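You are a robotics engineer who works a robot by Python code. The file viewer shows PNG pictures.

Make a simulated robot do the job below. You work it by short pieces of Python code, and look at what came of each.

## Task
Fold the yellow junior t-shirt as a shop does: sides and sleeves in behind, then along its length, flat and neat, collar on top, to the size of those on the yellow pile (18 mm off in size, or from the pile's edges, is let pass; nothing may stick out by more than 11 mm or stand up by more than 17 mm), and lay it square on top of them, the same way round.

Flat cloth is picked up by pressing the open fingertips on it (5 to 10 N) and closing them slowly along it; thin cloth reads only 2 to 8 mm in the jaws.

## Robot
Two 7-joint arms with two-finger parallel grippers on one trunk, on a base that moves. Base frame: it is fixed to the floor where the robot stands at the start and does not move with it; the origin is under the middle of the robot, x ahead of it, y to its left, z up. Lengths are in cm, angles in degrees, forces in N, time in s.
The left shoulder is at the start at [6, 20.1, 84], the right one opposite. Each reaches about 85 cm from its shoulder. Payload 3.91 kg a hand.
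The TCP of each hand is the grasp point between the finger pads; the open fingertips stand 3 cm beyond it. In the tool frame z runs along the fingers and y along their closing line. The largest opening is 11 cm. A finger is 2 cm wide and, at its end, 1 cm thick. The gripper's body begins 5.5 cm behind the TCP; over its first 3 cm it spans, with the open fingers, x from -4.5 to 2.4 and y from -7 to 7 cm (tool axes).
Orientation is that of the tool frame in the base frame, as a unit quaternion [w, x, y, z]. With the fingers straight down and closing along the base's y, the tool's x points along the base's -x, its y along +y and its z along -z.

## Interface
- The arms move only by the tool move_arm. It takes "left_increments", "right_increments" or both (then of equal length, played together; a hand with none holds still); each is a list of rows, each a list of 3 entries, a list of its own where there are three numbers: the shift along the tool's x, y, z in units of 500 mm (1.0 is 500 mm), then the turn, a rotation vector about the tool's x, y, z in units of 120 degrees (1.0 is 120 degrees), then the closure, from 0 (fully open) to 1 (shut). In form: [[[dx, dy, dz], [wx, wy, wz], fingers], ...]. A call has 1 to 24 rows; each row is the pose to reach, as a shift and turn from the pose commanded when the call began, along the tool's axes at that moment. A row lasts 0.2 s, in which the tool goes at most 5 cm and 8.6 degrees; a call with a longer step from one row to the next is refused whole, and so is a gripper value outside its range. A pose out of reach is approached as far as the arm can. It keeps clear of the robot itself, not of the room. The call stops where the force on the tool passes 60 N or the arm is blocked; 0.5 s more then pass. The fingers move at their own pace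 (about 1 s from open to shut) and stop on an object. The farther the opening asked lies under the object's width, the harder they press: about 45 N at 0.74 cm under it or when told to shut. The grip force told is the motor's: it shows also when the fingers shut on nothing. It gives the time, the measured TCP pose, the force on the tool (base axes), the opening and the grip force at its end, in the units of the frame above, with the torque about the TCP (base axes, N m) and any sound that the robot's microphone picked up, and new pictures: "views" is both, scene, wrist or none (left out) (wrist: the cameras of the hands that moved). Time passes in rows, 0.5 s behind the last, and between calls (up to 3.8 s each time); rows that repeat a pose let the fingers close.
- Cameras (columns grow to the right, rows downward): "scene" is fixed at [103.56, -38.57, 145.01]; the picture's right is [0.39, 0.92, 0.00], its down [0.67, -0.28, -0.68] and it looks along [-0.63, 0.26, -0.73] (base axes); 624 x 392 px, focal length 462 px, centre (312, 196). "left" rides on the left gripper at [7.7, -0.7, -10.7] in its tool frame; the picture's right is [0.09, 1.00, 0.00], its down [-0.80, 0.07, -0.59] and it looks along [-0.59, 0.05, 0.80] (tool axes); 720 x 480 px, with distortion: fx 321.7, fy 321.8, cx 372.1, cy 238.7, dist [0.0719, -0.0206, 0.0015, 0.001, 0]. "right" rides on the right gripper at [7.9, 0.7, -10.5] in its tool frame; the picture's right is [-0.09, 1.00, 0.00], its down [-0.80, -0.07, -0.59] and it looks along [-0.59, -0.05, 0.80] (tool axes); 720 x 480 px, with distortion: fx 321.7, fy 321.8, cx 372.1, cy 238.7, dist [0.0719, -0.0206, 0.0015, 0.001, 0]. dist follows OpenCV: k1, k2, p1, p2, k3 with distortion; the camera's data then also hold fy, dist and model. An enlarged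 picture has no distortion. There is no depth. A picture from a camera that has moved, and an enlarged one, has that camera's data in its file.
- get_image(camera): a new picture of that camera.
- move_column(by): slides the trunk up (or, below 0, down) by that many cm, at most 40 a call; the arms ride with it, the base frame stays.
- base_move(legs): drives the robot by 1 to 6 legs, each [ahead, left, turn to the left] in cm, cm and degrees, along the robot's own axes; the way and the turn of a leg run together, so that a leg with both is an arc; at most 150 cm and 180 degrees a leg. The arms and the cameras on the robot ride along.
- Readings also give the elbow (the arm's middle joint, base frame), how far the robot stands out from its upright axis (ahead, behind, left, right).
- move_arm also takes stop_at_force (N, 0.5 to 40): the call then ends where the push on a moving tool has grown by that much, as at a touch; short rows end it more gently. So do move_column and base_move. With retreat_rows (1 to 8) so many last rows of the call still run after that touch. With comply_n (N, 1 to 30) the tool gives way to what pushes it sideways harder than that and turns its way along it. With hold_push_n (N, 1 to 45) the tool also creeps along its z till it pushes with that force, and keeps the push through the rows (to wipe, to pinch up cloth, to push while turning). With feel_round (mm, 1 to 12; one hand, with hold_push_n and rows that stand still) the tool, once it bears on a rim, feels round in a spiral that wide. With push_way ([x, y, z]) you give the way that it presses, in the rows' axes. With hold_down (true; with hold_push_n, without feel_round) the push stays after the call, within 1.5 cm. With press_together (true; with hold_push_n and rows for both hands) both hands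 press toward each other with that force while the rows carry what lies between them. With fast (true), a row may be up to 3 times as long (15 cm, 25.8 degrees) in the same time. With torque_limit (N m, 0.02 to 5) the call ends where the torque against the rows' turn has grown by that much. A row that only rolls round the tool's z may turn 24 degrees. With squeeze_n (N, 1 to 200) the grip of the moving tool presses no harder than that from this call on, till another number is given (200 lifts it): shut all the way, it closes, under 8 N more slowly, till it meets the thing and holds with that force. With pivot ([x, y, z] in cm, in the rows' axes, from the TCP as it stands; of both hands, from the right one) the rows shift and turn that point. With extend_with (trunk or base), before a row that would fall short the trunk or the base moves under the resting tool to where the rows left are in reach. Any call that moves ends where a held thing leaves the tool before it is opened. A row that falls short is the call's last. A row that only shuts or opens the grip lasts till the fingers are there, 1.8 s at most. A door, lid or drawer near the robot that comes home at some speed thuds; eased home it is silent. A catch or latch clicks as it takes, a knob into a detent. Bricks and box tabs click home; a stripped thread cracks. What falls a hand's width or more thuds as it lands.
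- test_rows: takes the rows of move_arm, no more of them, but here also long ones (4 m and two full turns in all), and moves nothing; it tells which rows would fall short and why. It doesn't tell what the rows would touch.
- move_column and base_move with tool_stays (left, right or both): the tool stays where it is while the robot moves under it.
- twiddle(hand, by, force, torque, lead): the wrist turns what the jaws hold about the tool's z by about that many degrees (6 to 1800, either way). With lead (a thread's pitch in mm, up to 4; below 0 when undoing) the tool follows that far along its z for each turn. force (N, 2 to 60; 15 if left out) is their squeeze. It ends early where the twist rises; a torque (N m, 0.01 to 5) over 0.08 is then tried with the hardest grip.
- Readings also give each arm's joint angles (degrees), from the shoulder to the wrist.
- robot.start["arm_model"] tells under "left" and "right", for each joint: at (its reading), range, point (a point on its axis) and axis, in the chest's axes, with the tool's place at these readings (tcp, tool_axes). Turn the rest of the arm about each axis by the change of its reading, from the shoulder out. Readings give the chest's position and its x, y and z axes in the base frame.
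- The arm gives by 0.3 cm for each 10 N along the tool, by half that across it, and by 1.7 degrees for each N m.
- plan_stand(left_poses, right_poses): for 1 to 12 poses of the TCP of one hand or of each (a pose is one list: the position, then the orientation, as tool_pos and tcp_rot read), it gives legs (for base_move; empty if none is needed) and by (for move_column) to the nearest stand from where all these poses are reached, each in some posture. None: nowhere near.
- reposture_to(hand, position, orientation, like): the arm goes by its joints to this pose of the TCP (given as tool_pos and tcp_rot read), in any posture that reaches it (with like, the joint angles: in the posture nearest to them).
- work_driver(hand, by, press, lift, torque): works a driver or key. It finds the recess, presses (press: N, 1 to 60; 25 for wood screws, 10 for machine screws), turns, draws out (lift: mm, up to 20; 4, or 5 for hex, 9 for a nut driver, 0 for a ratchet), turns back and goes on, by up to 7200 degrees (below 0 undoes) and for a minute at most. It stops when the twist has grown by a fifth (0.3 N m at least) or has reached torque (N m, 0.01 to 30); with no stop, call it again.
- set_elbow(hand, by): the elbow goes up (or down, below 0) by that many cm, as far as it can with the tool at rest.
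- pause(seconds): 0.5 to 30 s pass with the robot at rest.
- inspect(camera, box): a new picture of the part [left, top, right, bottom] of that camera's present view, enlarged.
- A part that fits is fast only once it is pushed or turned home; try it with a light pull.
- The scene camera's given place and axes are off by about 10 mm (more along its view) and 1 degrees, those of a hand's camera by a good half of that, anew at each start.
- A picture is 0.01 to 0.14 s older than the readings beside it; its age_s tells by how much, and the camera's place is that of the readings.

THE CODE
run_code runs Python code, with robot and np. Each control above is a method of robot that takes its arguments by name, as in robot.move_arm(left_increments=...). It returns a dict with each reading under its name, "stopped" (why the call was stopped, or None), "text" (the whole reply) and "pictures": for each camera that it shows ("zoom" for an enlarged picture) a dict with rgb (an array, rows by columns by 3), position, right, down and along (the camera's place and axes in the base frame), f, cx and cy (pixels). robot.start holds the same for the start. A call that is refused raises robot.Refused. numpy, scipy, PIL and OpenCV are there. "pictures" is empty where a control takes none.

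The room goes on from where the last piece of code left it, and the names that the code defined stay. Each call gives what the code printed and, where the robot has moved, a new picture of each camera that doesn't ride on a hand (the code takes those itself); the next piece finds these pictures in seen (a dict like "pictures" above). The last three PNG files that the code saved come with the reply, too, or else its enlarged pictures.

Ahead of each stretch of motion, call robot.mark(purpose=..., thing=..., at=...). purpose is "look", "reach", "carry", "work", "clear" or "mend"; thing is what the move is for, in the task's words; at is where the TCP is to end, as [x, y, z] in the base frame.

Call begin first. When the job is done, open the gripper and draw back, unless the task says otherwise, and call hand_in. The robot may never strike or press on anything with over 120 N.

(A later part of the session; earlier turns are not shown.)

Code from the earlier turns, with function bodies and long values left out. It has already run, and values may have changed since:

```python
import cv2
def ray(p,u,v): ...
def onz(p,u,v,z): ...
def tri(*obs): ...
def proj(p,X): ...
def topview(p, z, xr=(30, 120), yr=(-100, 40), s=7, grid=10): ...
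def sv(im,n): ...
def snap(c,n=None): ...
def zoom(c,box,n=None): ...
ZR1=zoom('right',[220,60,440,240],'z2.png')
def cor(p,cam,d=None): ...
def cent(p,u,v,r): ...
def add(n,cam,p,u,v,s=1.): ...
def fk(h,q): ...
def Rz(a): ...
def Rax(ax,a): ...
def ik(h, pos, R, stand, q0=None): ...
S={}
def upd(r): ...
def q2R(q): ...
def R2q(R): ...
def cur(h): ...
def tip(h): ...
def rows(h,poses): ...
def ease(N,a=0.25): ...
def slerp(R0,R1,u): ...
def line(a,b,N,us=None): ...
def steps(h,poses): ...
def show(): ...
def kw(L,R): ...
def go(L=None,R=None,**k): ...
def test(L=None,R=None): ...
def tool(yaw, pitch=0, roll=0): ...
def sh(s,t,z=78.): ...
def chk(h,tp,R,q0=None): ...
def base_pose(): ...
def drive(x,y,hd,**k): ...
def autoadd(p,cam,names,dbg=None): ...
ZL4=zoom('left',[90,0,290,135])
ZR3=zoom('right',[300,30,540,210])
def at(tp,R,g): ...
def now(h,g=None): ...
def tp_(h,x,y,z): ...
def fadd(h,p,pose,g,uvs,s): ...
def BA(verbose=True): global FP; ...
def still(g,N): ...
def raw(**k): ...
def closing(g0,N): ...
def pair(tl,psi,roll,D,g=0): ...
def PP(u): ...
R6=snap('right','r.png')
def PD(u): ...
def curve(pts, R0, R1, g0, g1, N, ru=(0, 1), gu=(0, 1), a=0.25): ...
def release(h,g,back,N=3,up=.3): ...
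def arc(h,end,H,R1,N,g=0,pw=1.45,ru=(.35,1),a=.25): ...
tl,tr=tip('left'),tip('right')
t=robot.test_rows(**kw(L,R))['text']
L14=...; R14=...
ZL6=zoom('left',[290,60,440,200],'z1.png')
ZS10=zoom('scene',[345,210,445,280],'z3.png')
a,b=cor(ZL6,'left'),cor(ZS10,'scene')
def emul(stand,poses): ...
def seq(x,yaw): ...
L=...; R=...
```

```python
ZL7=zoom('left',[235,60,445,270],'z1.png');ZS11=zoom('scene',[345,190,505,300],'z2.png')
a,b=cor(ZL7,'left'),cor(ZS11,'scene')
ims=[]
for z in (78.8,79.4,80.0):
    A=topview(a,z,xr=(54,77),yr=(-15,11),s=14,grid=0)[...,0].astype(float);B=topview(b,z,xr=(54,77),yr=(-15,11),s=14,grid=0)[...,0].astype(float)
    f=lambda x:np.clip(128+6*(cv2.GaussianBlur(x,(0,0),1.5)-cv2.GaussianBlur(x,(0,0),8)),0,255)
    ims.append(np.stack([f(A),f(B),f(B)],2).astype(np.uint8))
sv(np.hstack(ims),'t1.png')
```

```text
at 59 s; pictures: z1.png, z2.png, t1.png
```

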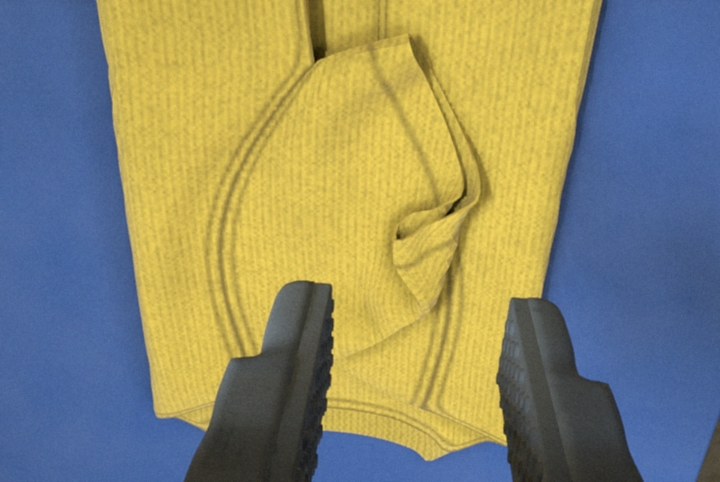

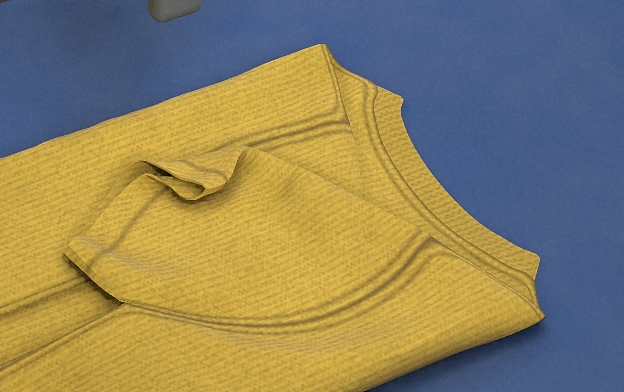

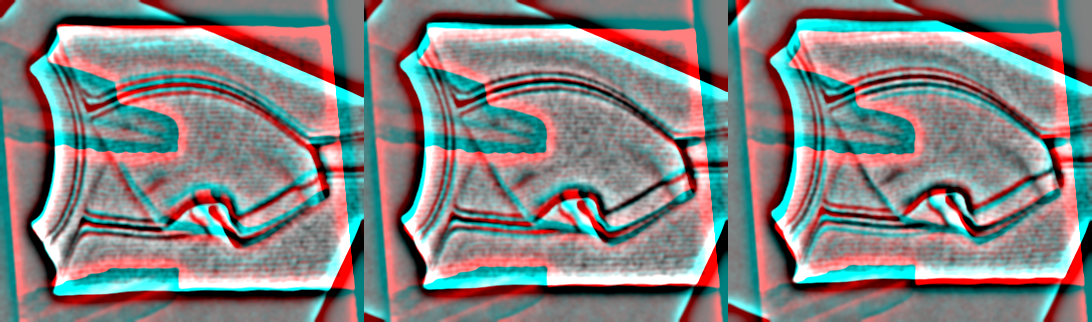

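```python
Rs=tool(76);c0=np.array([62.4,-4.3,79.75]);dv=np.array([-np.cos(np.radians(14)),np.sin(np.radians(14)),0])
L=curve([tip('left'),[62.5,-5.5,88],c0+[0,0,3],c0],cur('left')[1],Rs,3.4,6,8,ru=(0,.7),gu=(0,.3),a=.35)
L+=[at(c0+dv*d+[0,0,dz],Rs,6) for d,dz in[(.6,0),(1.5,-.05),(2.5,-.1),(3.5,-.15),(4.5,-.2),(5.5,-.25),(6.5,-.25),(7.5,-.2),(8.2,.5),(8.5,2.5)]]
L+=curve([c0+dv*8.5+[0,0,2.5],c0+dv*7+[0,-1,8],[58.7,-12,95]],Rs,tool(45),6,4.4,6,gu=(.3,.35),a=.2)
t=robot.test_rows(**kw(L,None))['text'];print(t,steps('left',L))
if t.startswith('every row'):
    robot.mark(purpose='mend',thing='yellow junior t-shirt (turned-back sleeve tip)',at=(c0+dv*8+[0,0,3]).tolist())
    go(L)
    L15=snap('left','l.png');ZS12=zoom('scene',[345,190,505,300],'z2.png')
```

```text
every row is in reach (np.float64(3.6485366998390067), np.float64(6.038961038961045))
t 64.7 stopped None base [26.61, -31.13, -8.0] chest [26.58, -31.07, 112.06]
left [ 58.63 -12.06  98.  ] tip [ 58.62 -12.06  95.  ] z [-0.  0. -1.] y [-0.71  0.71  0.  ] F [-0.1, 0.1, 0.1] open 4.41 grip 0.0 q [-43.9, 15.6, -50.1, 136.3, -15.2, 32.9, 60.4] elbow [42.3, -7.6, 144.8]
right [ 65.   -38.47  99.02] tip [ 65.01 -38.47  96.02] z [ 0. -0. -1.] y [-1. -0. -0.] F [-0.1, -0.2, -0.1] open 3.4 grip 0.1 q [-11.0, 40.7, 25.6, 107.9, -42.4, 54.7, -33.9] elbow [50.4, -59.5, 137.6]
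["left joints allow a turn about the tool's z of: [250.0, -190.0]"]
at 65 s; pictures: scene, l.png, z2.png
```

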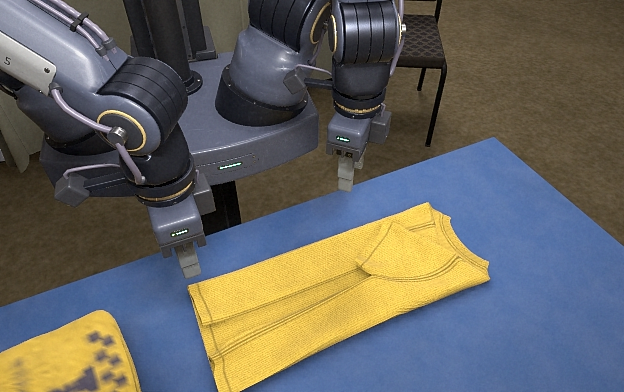

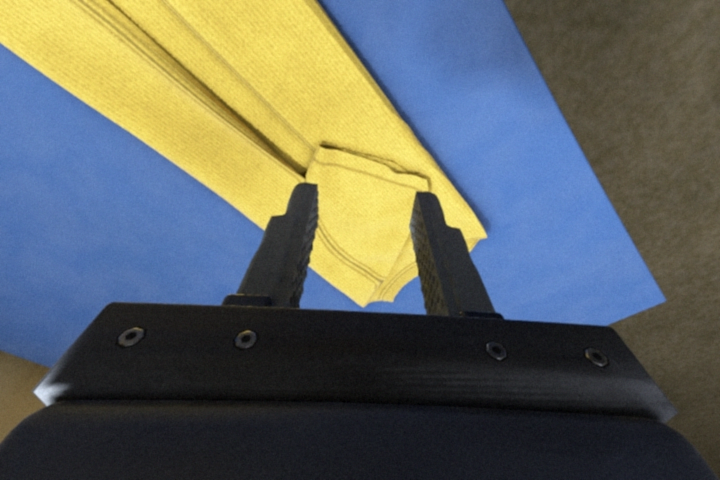

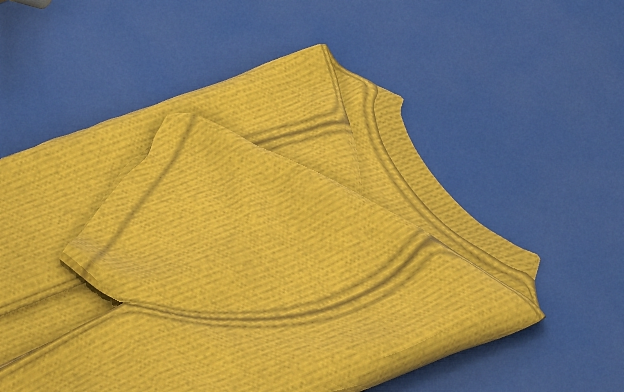

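```python
def seq(x,yaw):
    R=tool(yaw)
    o=[at([x,-37.2,88],R,4.4),at([x,-37.2,78.5],R,4.4)]
    o+=[at([x-.7*u,-37.2+40*u,78.5+1.8*u+19*(1-abs(1-2*u)**1.45)],R,0) for u in np.linspace(0,1,9)[1:]]
    o+=[at([x-.7,11,80],R,3),at([x-.7,-15,90],R,3),at([x-.7,-15,79],R,3),at([x-.7,-15,109],R,0)]
    return o
for st in[(25.5,-20,8),(25.5,-18,4),(25,-20,14)]:
    L=[at([58.7,-25,96],tool(45),4)]+seq(58.7,0);R=[at([74.3,-42,96],tool(135),4)]+seq(74.3,180)
    print(st,robot.test_rows(**kw(emul(st,L),emul(st,R)))['text'])
```

```text
(25.5, -20, 8) every row is in reach
(25.5, -18, 4) every row is in reach
(25, -20, 14) every row is in reach
at 65 s; pictures: scene
```

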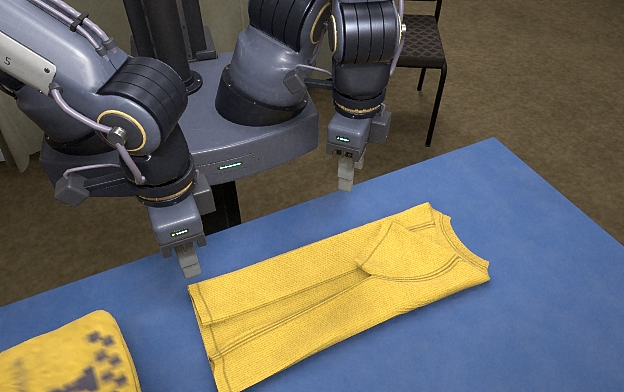

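```python
robot.mark(purpose='reach',thing='yellow junior t-shirt (hem)',at=[58.8,-36.9,81.6])
drive(25.5,-20,8)
R=curve([tip('right'),[71,-30,93],[74.4,-36.9,85]],cur('right')[1],tool(180),3.4,4.4,18,ru=(0,.9),gu=(.1,.12))
L=curve([tip('left'),[54,-10,94],[57.5,-28,90],[58.8,-36.9,85]],cur('left')[1],tool(0),4.4,4.4,18,ru=(0,.8))
t=robot.test_rows(**kw(L,R))['text'];print(t,steps('left',L),steps('right',R))
```

```text
t 66.4 stopped None base [25.72, -19.88, 7.5] chest [25.54, -20.01, 112.06]
left [51.44  6.83 97.98] tip [51.43  6.82 94.98] z [-0. -0. -1.] y [-0.87  0.5   0.  ] F [-0.2, 0.1, -0.1] open 4.41 grip 0.0 q [-43.7, 15.5, -50.1, 136.3, -15.1, 32.8, 60.2] elbow [34.5, 6.8, 144.8]
right [ 64.61 -16.98  99.05] tip [ 64.61 -17.    96.05] z [ 0.   -0.01 -1.  ] y [-0.96 -0.26  0.  ] F [0.0, 0.2, 0.0] open 3.4 grip 0.0 q [-11.1, 40.9, 25.6, 107.5, -42.3, 55.1, -34.0] elbow [56.1, -41.1, 137.5]
(array([ 25.54, -20.01]), np.float64(7.5564020147403115)) [[0.9913, 0.1315, -0.0015], [-0.1315, 0.9913, -0.0006], [0.0014, 0.0008, 1.0]]
every row is in reach (np.float64(3.169564310298407), np.float64(5.104653215803046)) (np.float64(1.839678659135037), np.float64(5.626932334537688))
at 66 s; pictures: scene
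```

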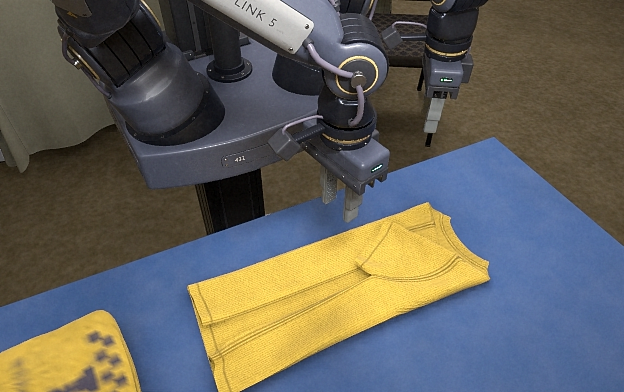

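```python
R16=snap('right');ZS13=zoom('scene',[170,180,520,392])
go(L,R)
L17=snap('left','l.png');R17=snap('right','r.png')
a=topview(cor(L17,'left'),78.7,xr=(52,82),yr=(-46,-20),s=20,grid=2);b=topview(cor(R17,'right'),78.7,xr=(52,82),yr=(-46,-20),s=20,grid=2)
sv(np.hstack([a,b]),'t1.png')
```

```text
t 71.0 stopped None base [25.72, -19.88, 7.4] chest [25.61, -20.23, 112.06]
left [ 58.88 -36.96  88.04] tip [ 58.89 -36.97  85.04] z [ 0. -0. -1.] y [-0.  1. -0.] F [-0.1, 0.2, 0.2] open 4.41 grip 0.0 q [-62.0, 71.2, -8.0, 84.7, -4.3, 41.3, 54.4] elbow [46.6, -20.0, 132.0]
right [ 74.37 -36.91  87.96] tip [ 74.39 -36.9   84.96] z [ 0.01  0.   -1.  ] y [ 0. -1. -0.] F [-0.4, 0.0, 0.0] open 4.41 grip 0.1 q [26.9, 48.4, 28.9, 103.5, -61.4, 48.2, -130.6] elbow [58.7, -54.6, 129.2]
["left joints allow a turn about the tool's z of: [260.0, -150.0]", "right joints allow a turn about the tool's z of: [340.0, -40.0]"]
at 71 s; pictures: scene, l.png, r.png, t1.png
```

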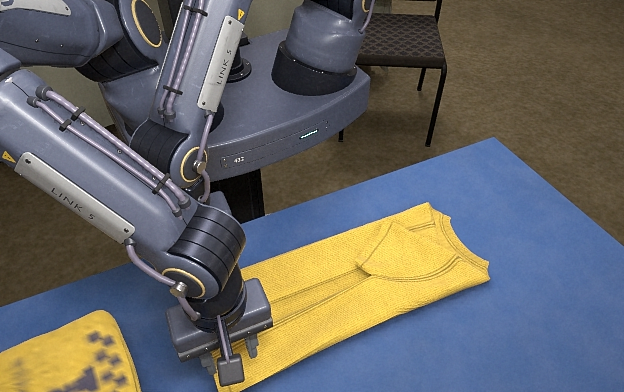

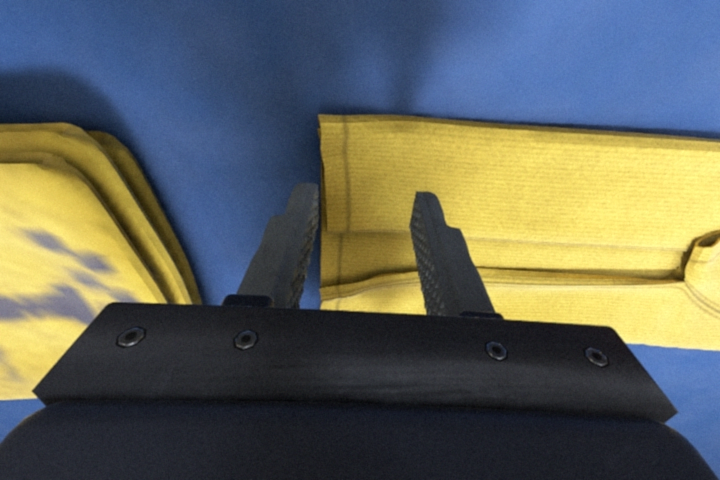

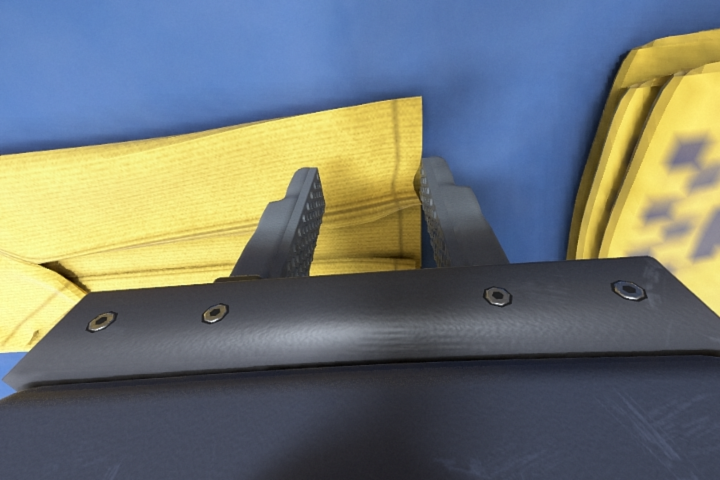

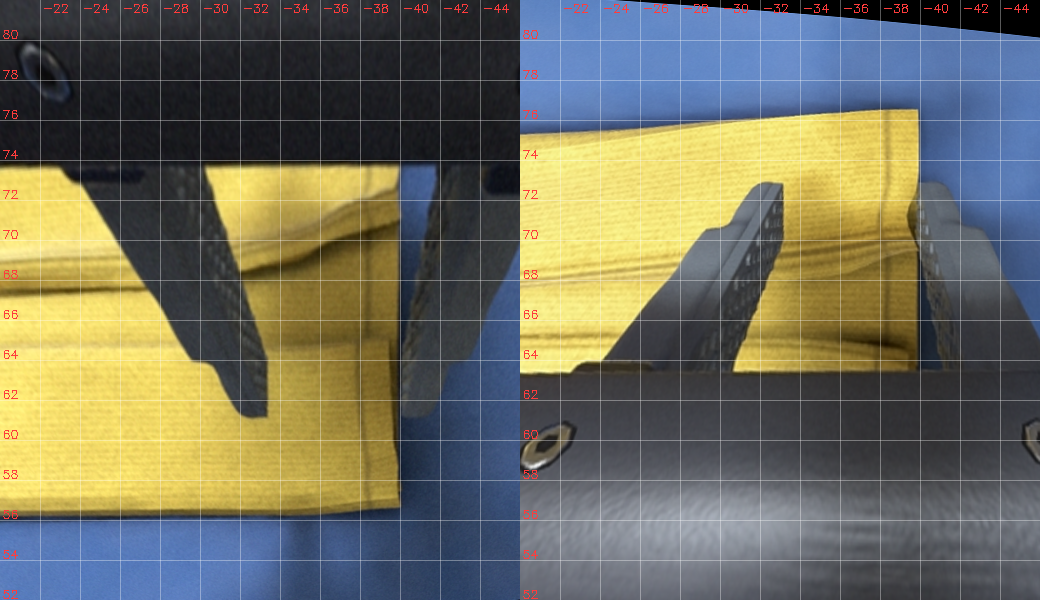

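```python
go(line(now('left',4.4),at([58.8,-36.85,79.2],tool(0),4.4),4),line(now('right',4.4),at([74.3,-36.85,79.2],tool(180),4.4),4))
raw(left_increments=still(4.4,5),right_increments=still(4.4,5),hold_push_n=7)
L18=snap('left');R18=snap('right')
fl,fr=S['left_force'][2],S['right_force'][2]
if min(fl,fr)>4:
    robot.mark(purpose='work',thing='yellow junior t-shirt (length fold)',at=S['left_tool_pos'])
    c=closing(4.4,10)+still(0,1)
    raw(left_increments=c,right_increments=c,hold_push_n=7)
    L19=snap('left','l.png');R19=snap('right','r.png')
    ZS14=zoom('scene',[170,180,520,392])
    sv(topview(cor(ZS14,'scene'),78.6,xr=(50,82),yr=(-42,15),s=18,grid=2),'t3.png')
```

```text
t 72.3 stopped None base [25.72, -19.88, 7.4] chest [25.63, -20.23, 112.07]
left [ 58.78 -36.74  82.14] tip [ 58.77 -36.74  79.14] z [-0. -0. -1.] y [-0.  1.  0.] F [-0.1, 0.1, 0.2] open 4.41 grip 0.1 q [-60.7, 78.8, -8.1, 83.0, -4.3, 35.4, 54.4] elbow [48.0, -21.9, 128.2]
right [ 74.3  -36.78  82.17] tip [ 74.29 -36.78  79.17] z [-0. -0. -1.] y [ 0. -1.  0.] F [-0.1, -0.3, 0.1] open 4.41 grip 0.1 q [26.5, 56.4, 24.8, 101.2, -68.1, 43.8, -126.5] elbow [61.3, -54.0, 125.4]
["left joints allow a turn about the tool's z of: [260.0, -150.0]", "right joints allow a turn about the tool's z of: [330.0, -50.0]"]
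t 73.4 stopped None base [25.72, -19.88, 7.4] chest [25.56, -20.2, 112.1]
left [ 58.79 -36.82  81.48] tip [ 58.79 -36.83  78.48] z [ 0. -0. -1.] y [-0.  1. -0.] F [-0.6, 1.4, 6.5] open 4.41 grip 0.0 q [-60.6, 79.9, -8.1, 82.4, -4.3, 34.8, 54.4] elbow [48.2, -22.21, 127.6]
right [ 74.3  -36.82  81.5 ] tip [ 74.3  -36.82  78.5 ] z [ 0. -0. -1.] y [-0. -1.  0.] F [1.1, -0.7, 6.6] open 4.41 grip 0.3 q [26.4, 57.3, 24.1, 100.8, -69.0, 43.0, -125.9] elbow [61.6, -53.9, 124.9]
t 82.7 stopped None base [25.72, -19.88, 7.4] chest [25.56, -20.2, 112.08]
left [ 58.8  -36.82  81.48] tip [ 58.8  -36.8   78.48] z [-0.    0.01 -1.  ] y [-0.    1.    0.01] F [0.3, 1.3, 7.0] open 0.61 grip 44.8 q [-60.8, 80.0, -8.3, 82.2, -4.3, 35.2, 54.5] elbow [48.1, -22.3, 127.6]
right [ 74.3  -36.84  81.54] tip [ 74.3  -36.83  78.54] z [ 0.  0. -1.] y [-0. -1. -0.] F [0.4, -0.9, 7.1] open 0.74 grip 20.4 q [26.4, 57.2, 24.0, 100.9, -68.8, 42.9, -126.0] elbow [61.6, -53.9, 125.0]
at 83 s; pictures: scene, l.png, r.png, t3.png
```

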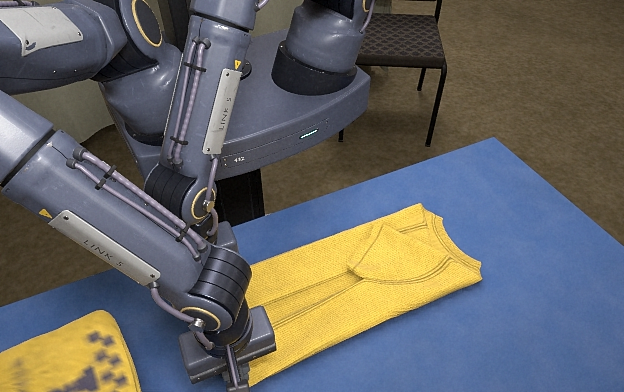

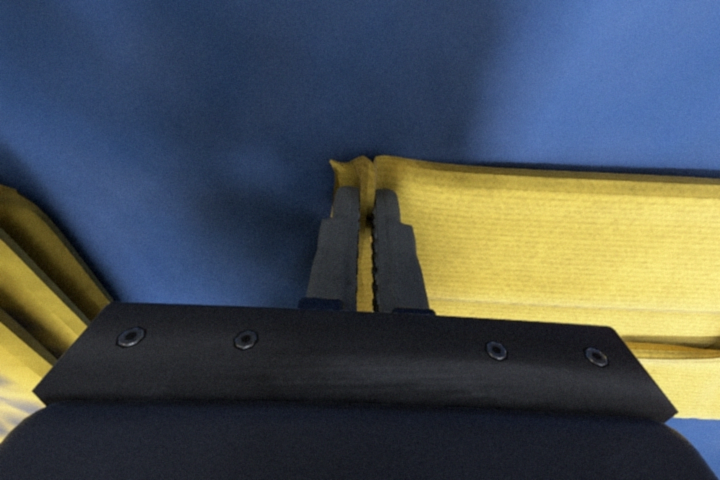

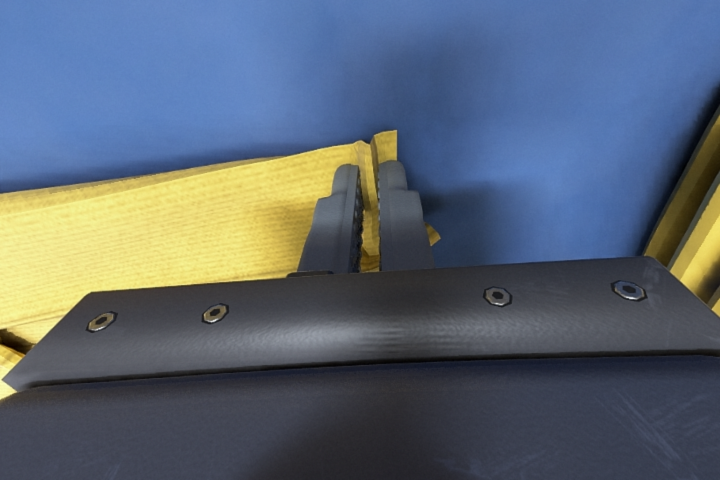

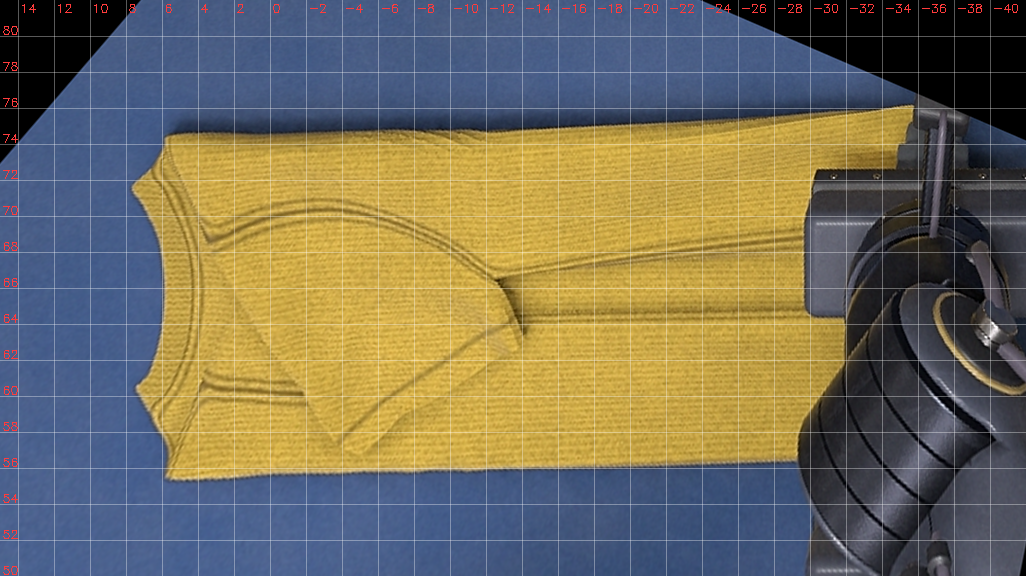

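```python
L=[now('left',0)]+arc('left',[57.8,2.8,80.45],18.6,tool(0.5),23,a=.2);R=[now('right',0)]+arc('right',[72.95,3.05,80.55],18.6,tool(180.5),23,a=.2)
t=robot.test_rows(**kw(L,R))['text'];print(t,steps('left',L),steps('right',R))
if t.startswith('every row'):
    robot.mark(purpose='work',thing='yellow junior t-shirt (length fold)',at=L[-1][0].tolist())
    go(L,R)
    L20=snap('left','l.png');R20=snap('right','r.png')
    ZS15=zoom('scene',[260,170,520,340],'z1.png')
```

```text
every row is in reach (np.float64(2.8050674777867948), np.float64(0.05319404800996247)) (np.float64(2.815427242518695), np.float64(0.07579705626011801))
t 88.6 stopped None base [25.72, -19.88, 7.4] chest [25.63, -19.98, 112.09]
left [57.91  2.83 83.  ] tip [57.9   2.82 80.  ] z [-0. -0. -1.] y [-0.  1. -0.] F [-0.4, 0.4, 1.2] open 0.61 grip 44.9 q [-16.9, 51.4, -22.1, 124.5, -22.5, 7.6, 17.5] elbow [53.8, 4.0, 134.5]
right [72.8   3.11 83.14] tip [72.78  3.1  80.14] z [-0.01 -0.   -1.  ] y [ 0.01 -1.    0.  ] F [-0.2, -0.1, 1.0] open 0.7 grip 19.7 q [-22.5, 88.5, 30.0, 53.9, -55.4, 64.3, -109.8] elbow [63.4, -23.5, 117.4]
["left joints allow a turn about the tool's z of: [240.0, -240.0]", "right joints allow a turn about the tool's z of: [320.0, -60.0]"]
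at 89 s; pictures: scene, l.png, r.png, z1.png
```

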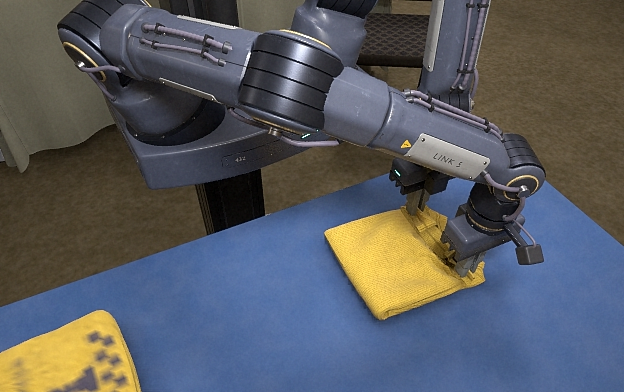

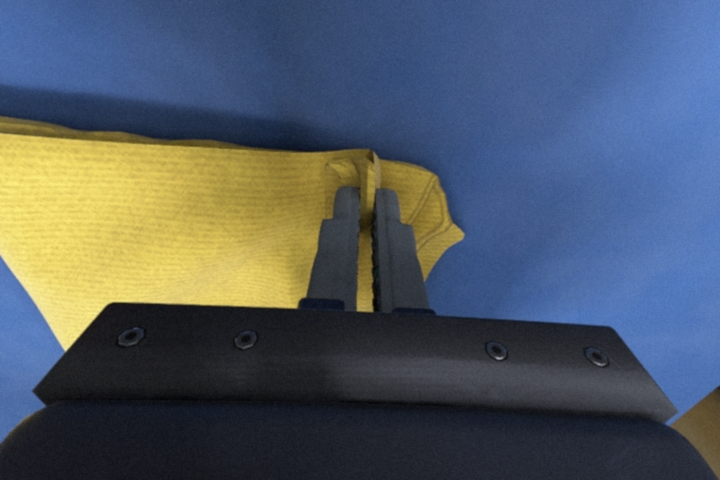

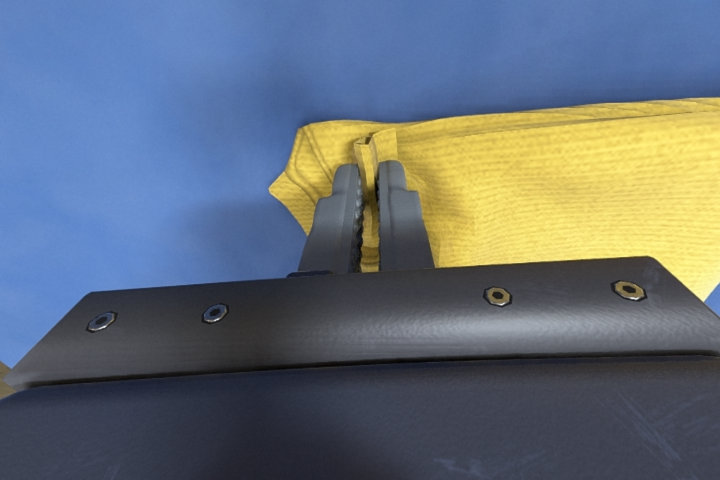

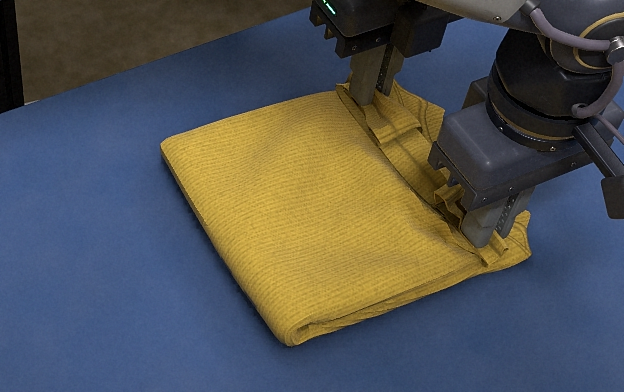

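```python
sv(topview(cor(ZS15,'scene'),79.3,xr=(50,80),yr=(-22,12),s=22,grid=2),'t1.png')
a=topview(cor(L20,'left'),79,xr=(52,80),yr=(-14,11),s=20,grid=2);b=topview(cor(R20,'right'),79,xr=(52,80),yr=(-14,11),s=20,grid=2)
sv(np.hstack([a,b]),'t2.png')
z=zoom('scene',[390,190,500,300],'z1.png')
```

```text
at 89 s; pictures: t1.png, t2.png, z1.png
```

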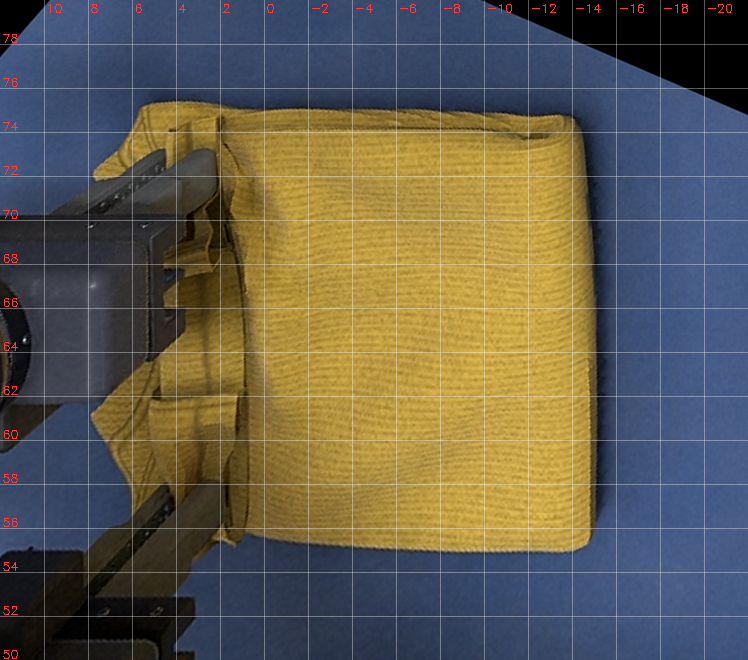

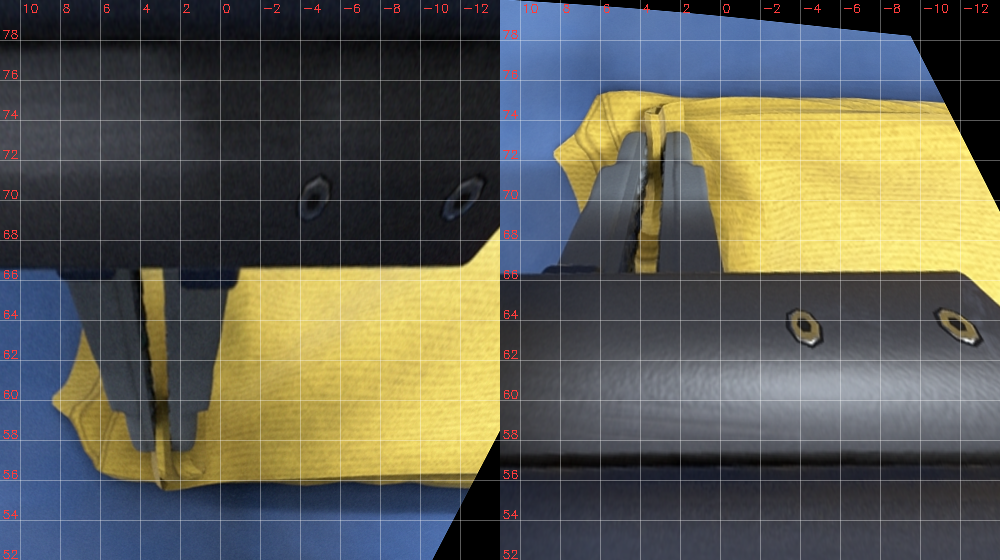

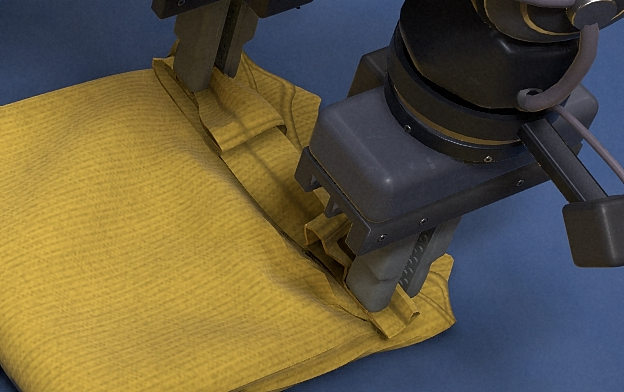

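```python
def sweep(h,x,y0,z0):
    R=cur(h)[1]
    o=[at([x,y0,z0+.35],R,0),at([x,y0,z0+.7],R,4.4),at([x,y0,z0+.7],R,4.4),at([x,y0,z0+.4],R,4.4)]
    for d,dz in[(.6,.25),(1.5,.2),(2.5,.15),(3.5,.1),(4.5,.05),(5.5,0),(6.5,-.1),(7.4,-.1),(8,.6),(8,3)]: o.append(at([x,y0+d,z0+dz],R,4.4))
    o+=curve([[x,y0+8,z0+3],[x,y0+5,z0+8],[x,y0-3,z0+12]],R,R,4.4,4.4,6,a=.3)
    return o
L=sweep('left',58.3,2.85,80.05);R=sweep('right',73.15,3.1,80.1)
t=robot.test_rows(**kw(L,R))['text'];print(t,steps('left',L),steps('right',R))
if t.startswith('every row'):
    robot.mark(purpose='clear',thing='yellow junior t-shirt (hem)',at=L[-1][0].tolist())
    go(L,R)
    L21=snap('left','l.png');R21=snap('right','r.png')
    ZS16=zoom('scene',[300,180,510,330],'z1.png')
```

```text
every row is in reach (np.float64(3.1898737269244175), np.float64(0.0)) (np.float64(3.189873726924417), np.float64(0.0))
t 93.1 stopped None base [25.72, -19.88, 7.5] chest [25.62, -19.98, 112.07]
left [58.3  -0.16 95.  ] tip [58.29 -0.17 92.  ] z [-0. -0. -1.] y [-0.  1. -0.] F [-0.2, 0.2, 0.0] open 4.41 grip 0.1 q [-25.3, 29.3, -16.7, 125.9, -22.6, 31.6, 22.9] elbow [43.1, 6.1, 142.2]
right [73.21  0.08 95.06] tip [73.19  0.07 92.06] z [-0.01 -0.   -1.  ] y [ 0.02 -1.    0.  ] F [-0.2, 0.0, 0.0] open 4.41 grip 0.0 q [-20.1, 73.6, 34.9, 62.7, -52.6, 73.0, -110.3] elbow [63.2, -28.1, 124.9]
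["left joints allow a turn about the tool's z of: [230.0, -230.0]", "right joints allow a turn about the tool's z of: [320.0, -60.0]"]
at 93 s; pictures: scene, l.png, r.png, z1.png
```

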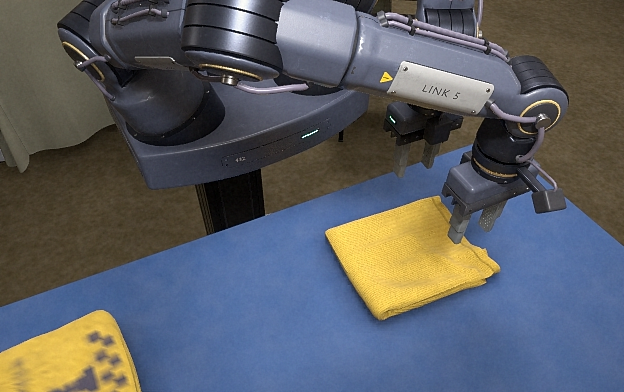

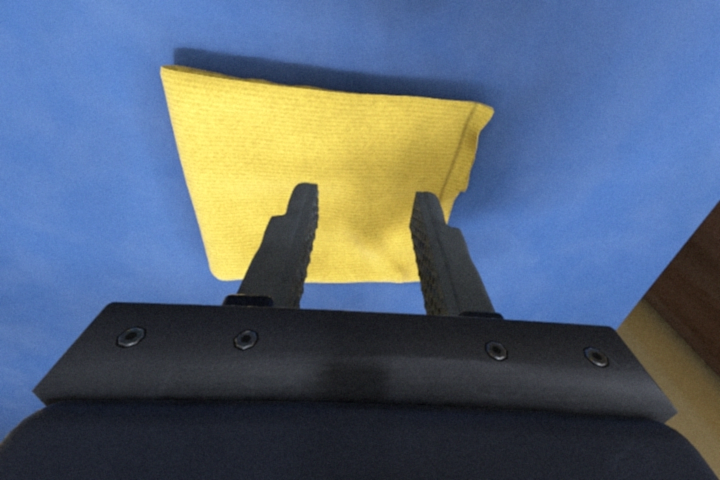

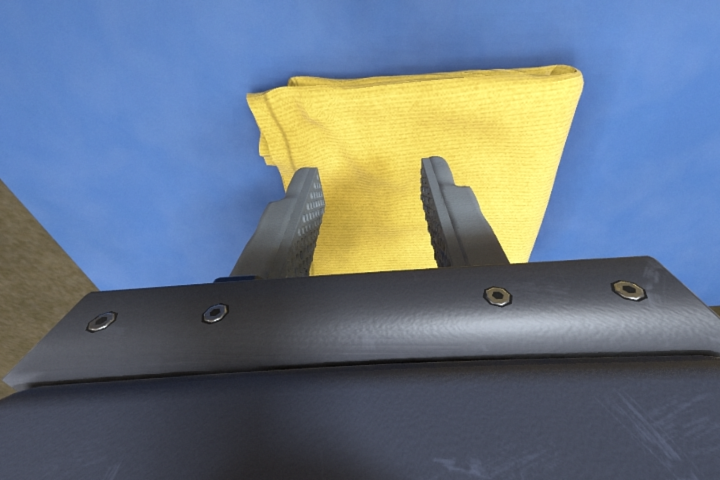

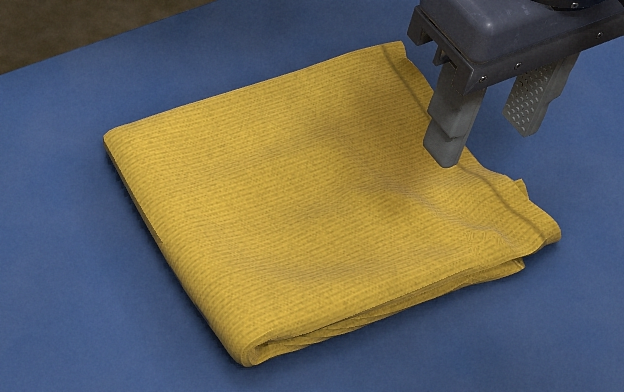

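```python
ZL8=zoom('left',[150,30,510,290],'z1.png');ZR8=zoom('right',[230,40,600,280],'z2.png')
a=topview(cor(ZL8,'left'),79.8,xr=(52,80),yr=(-18,12),s=16,grid=2);b=topview(cor(ZR8,'right'),79.8,xr=(52,80),yr=(-18,12),s=16,grid=2);c=topview(cor(ZS16,'scene'),79.8,xr=(52,80),yr=(-18,12),s=16,grid=2)
sv(np.hstack([a,b,c]),'t2.png')
```

```text
at 93 s; pictures: z1.png, z2.png, t2.png
```

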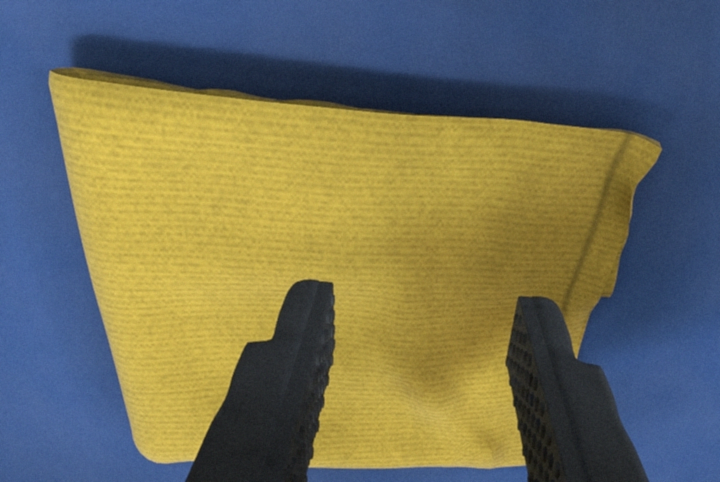

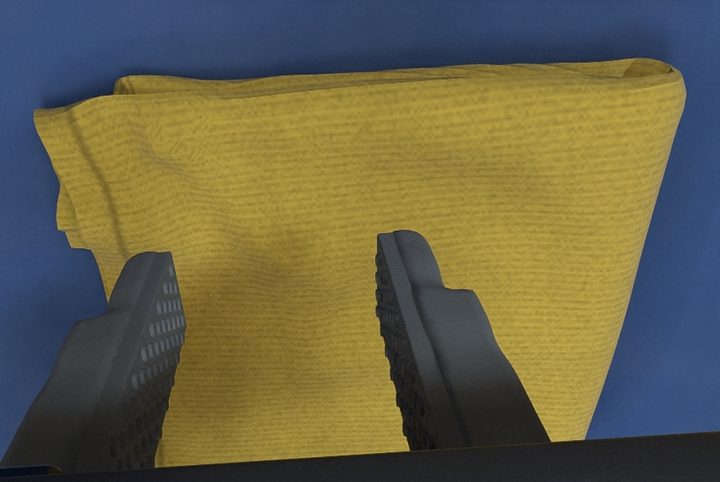

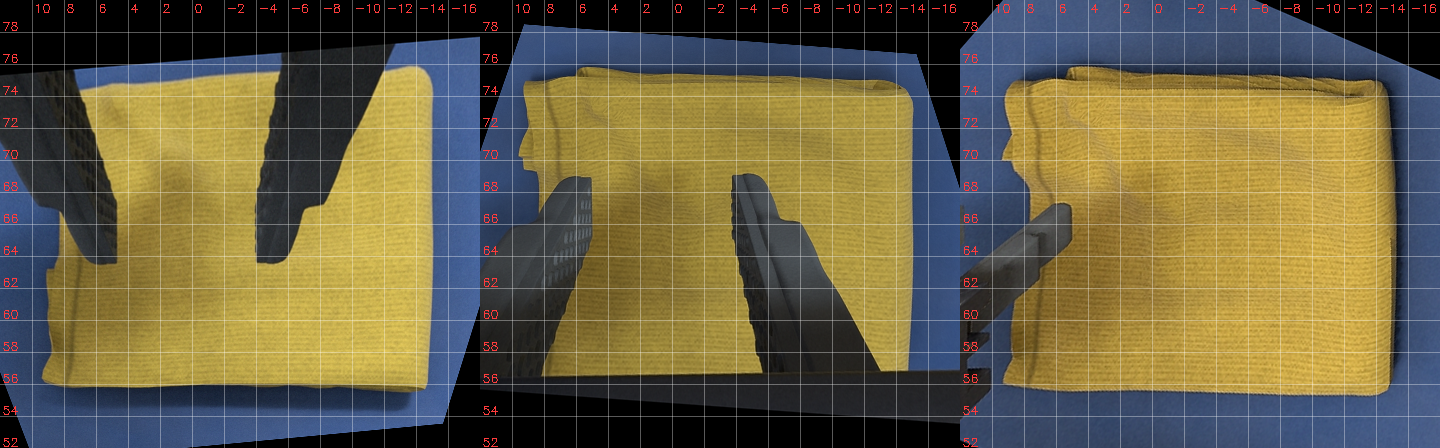

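```python
def pview(p,cam,z,s=16): return topview(cor(p,cam),z,xr=(54,84),yr=(-78,-46),s=s,grid=2)
sv(np.vstack([np.hstack([pview(ZR1,'right',83),pview(ZR3,'right',83),pview(ZL4,'left',83)]),np.hstack([pview(ZR1,'right',79),pview(ZR3,'right',79),pview(ZL4,'left',79)])]),'t1.png')
sv(np.vstack([np.hstack([pview(L17,'left',83),pview(R17,'right',83),pview(R6,'right',83)]),np.hstack([pview(L17,'left',79),pview(R17,'right',79),pview(R6,'right',79)])]),'t2.png')
```

```text
at 93 s; pictures: t1.png, t2.png
```

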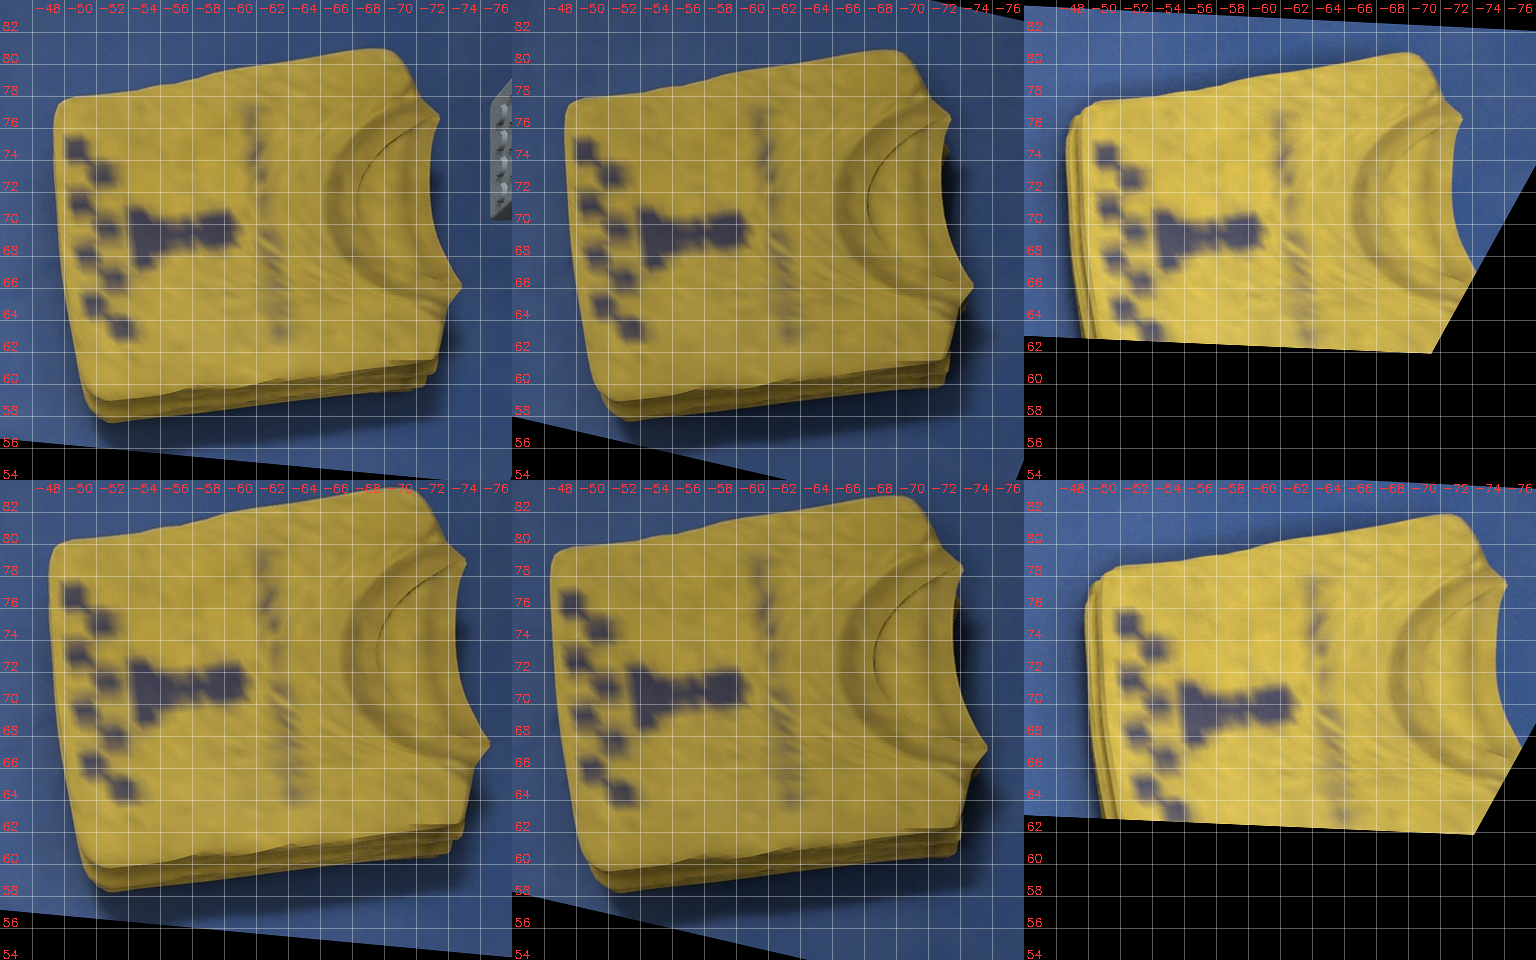

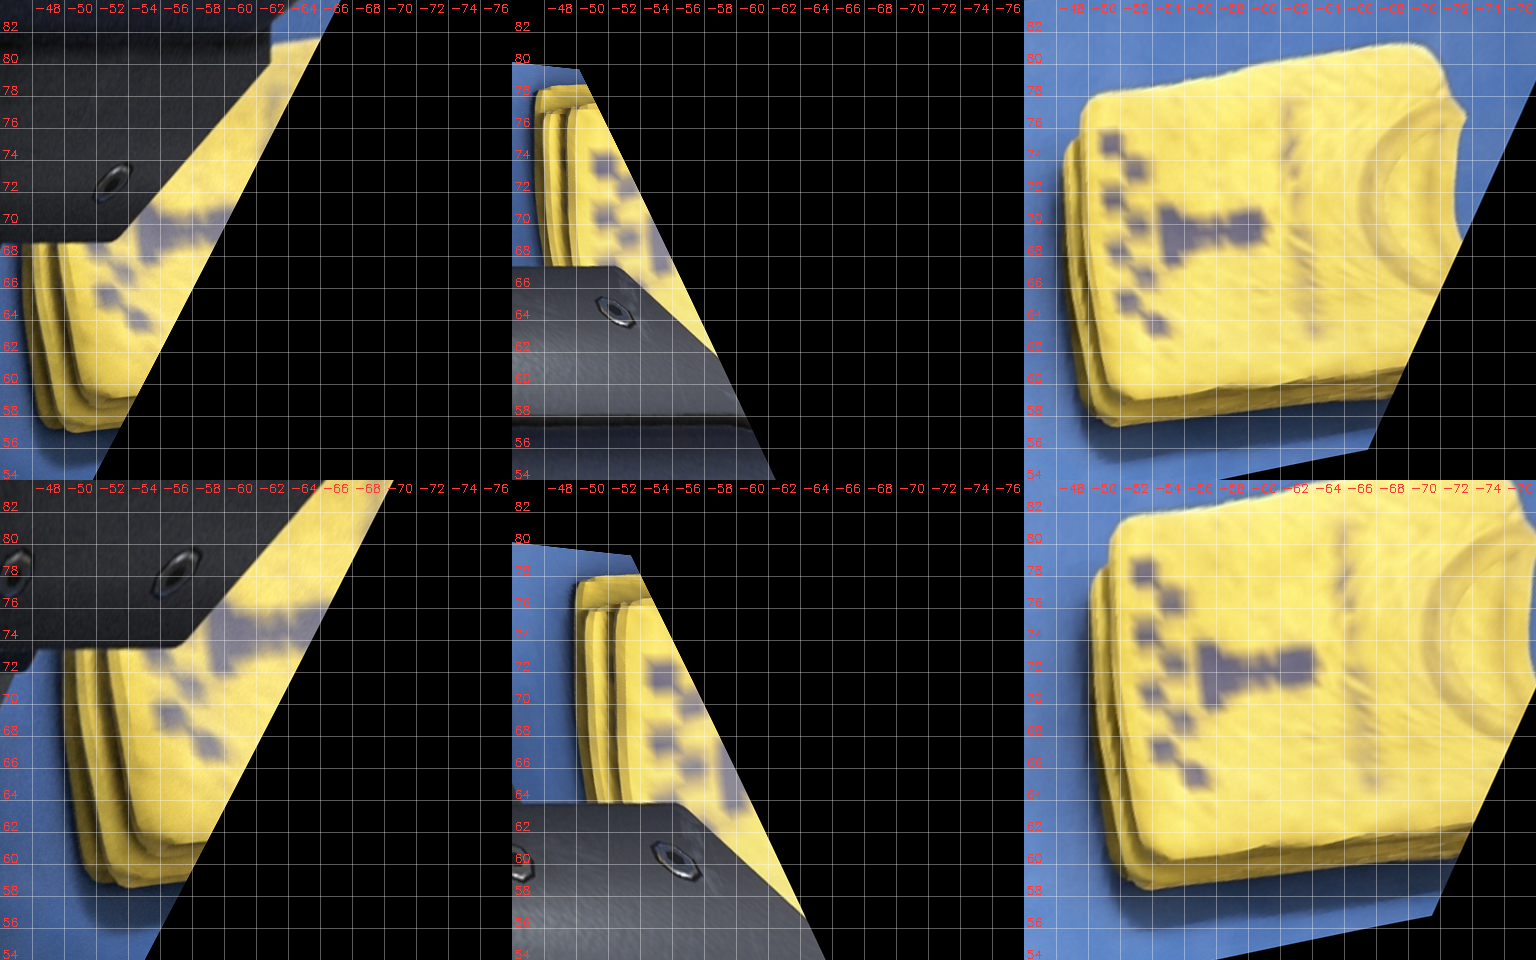

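```python
robot.mark(purpose='reach',thing='yellow junior t-shirt (folded edge)',at=[58.2,-13.4,82.1])
L=curve([tip('left'),[58.2,-9,89.5],[58.2,-13.4,83]],cur('left')[1],tool(0),4.4,3.2,9,gu=(.1,.12))
R=curve([tip('right'),[72.7,-9,89.5],[72.7,-13.4,83]],cur('right')[1],tool(180),4.4,3.2,9,gu=(.1,.12))
go(L,R)
L22=snap('left','l.png');R22=snap('right','r.png')
a=topview(cor(L22,'left'),79.4,xr=(52,80),yr=(-22,0),s=22,grid=1);b=topview(cor(R22,'right'),79.4,xr=(52,80),yr=(-22,0),s=22,grid=1)
sv(np.hstack([a,b]),'t2.png')
```

```text
t 95.9 stopped None base [25.72, -19.88, 7.4] chest [25.63, -20.08, 112.06]
left [ 58.21 -13.43  86.03] tip [ 58.22 -13.44  83.03] z [ 0. -0. -1.] y [-0.  1. -0.] F [-0.4, 0.2, -0.1] open 3.19 grip 0.0 q [-41.0, 55.4, -14.1, 119.4, -18.0, 17.2, 42.1] elbow [50.89, -7.1, 136.4]
right [ 72.68 -13.4   86.09] tip [ 72.69 -13.42  83.09] z [ 0.   -0.01 -1.  ] y [-0.   -1.    0.01] F [-0.1, 0.0, 0.1] open 3.21 grip 0.0 q [-3.5, 67.7, 28.7, 88.3, -61.5, 54.8, -106.0] elbow [65.3, -37.7, 124.8]
["left joints allow a turn about the tool's z of: [260.0, -210.0]", "right joints allow a turn about the tool's z of: [320.0, -70.0]"]
at 96 s; pictures: scene, l.png, r.png, t2.png
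```

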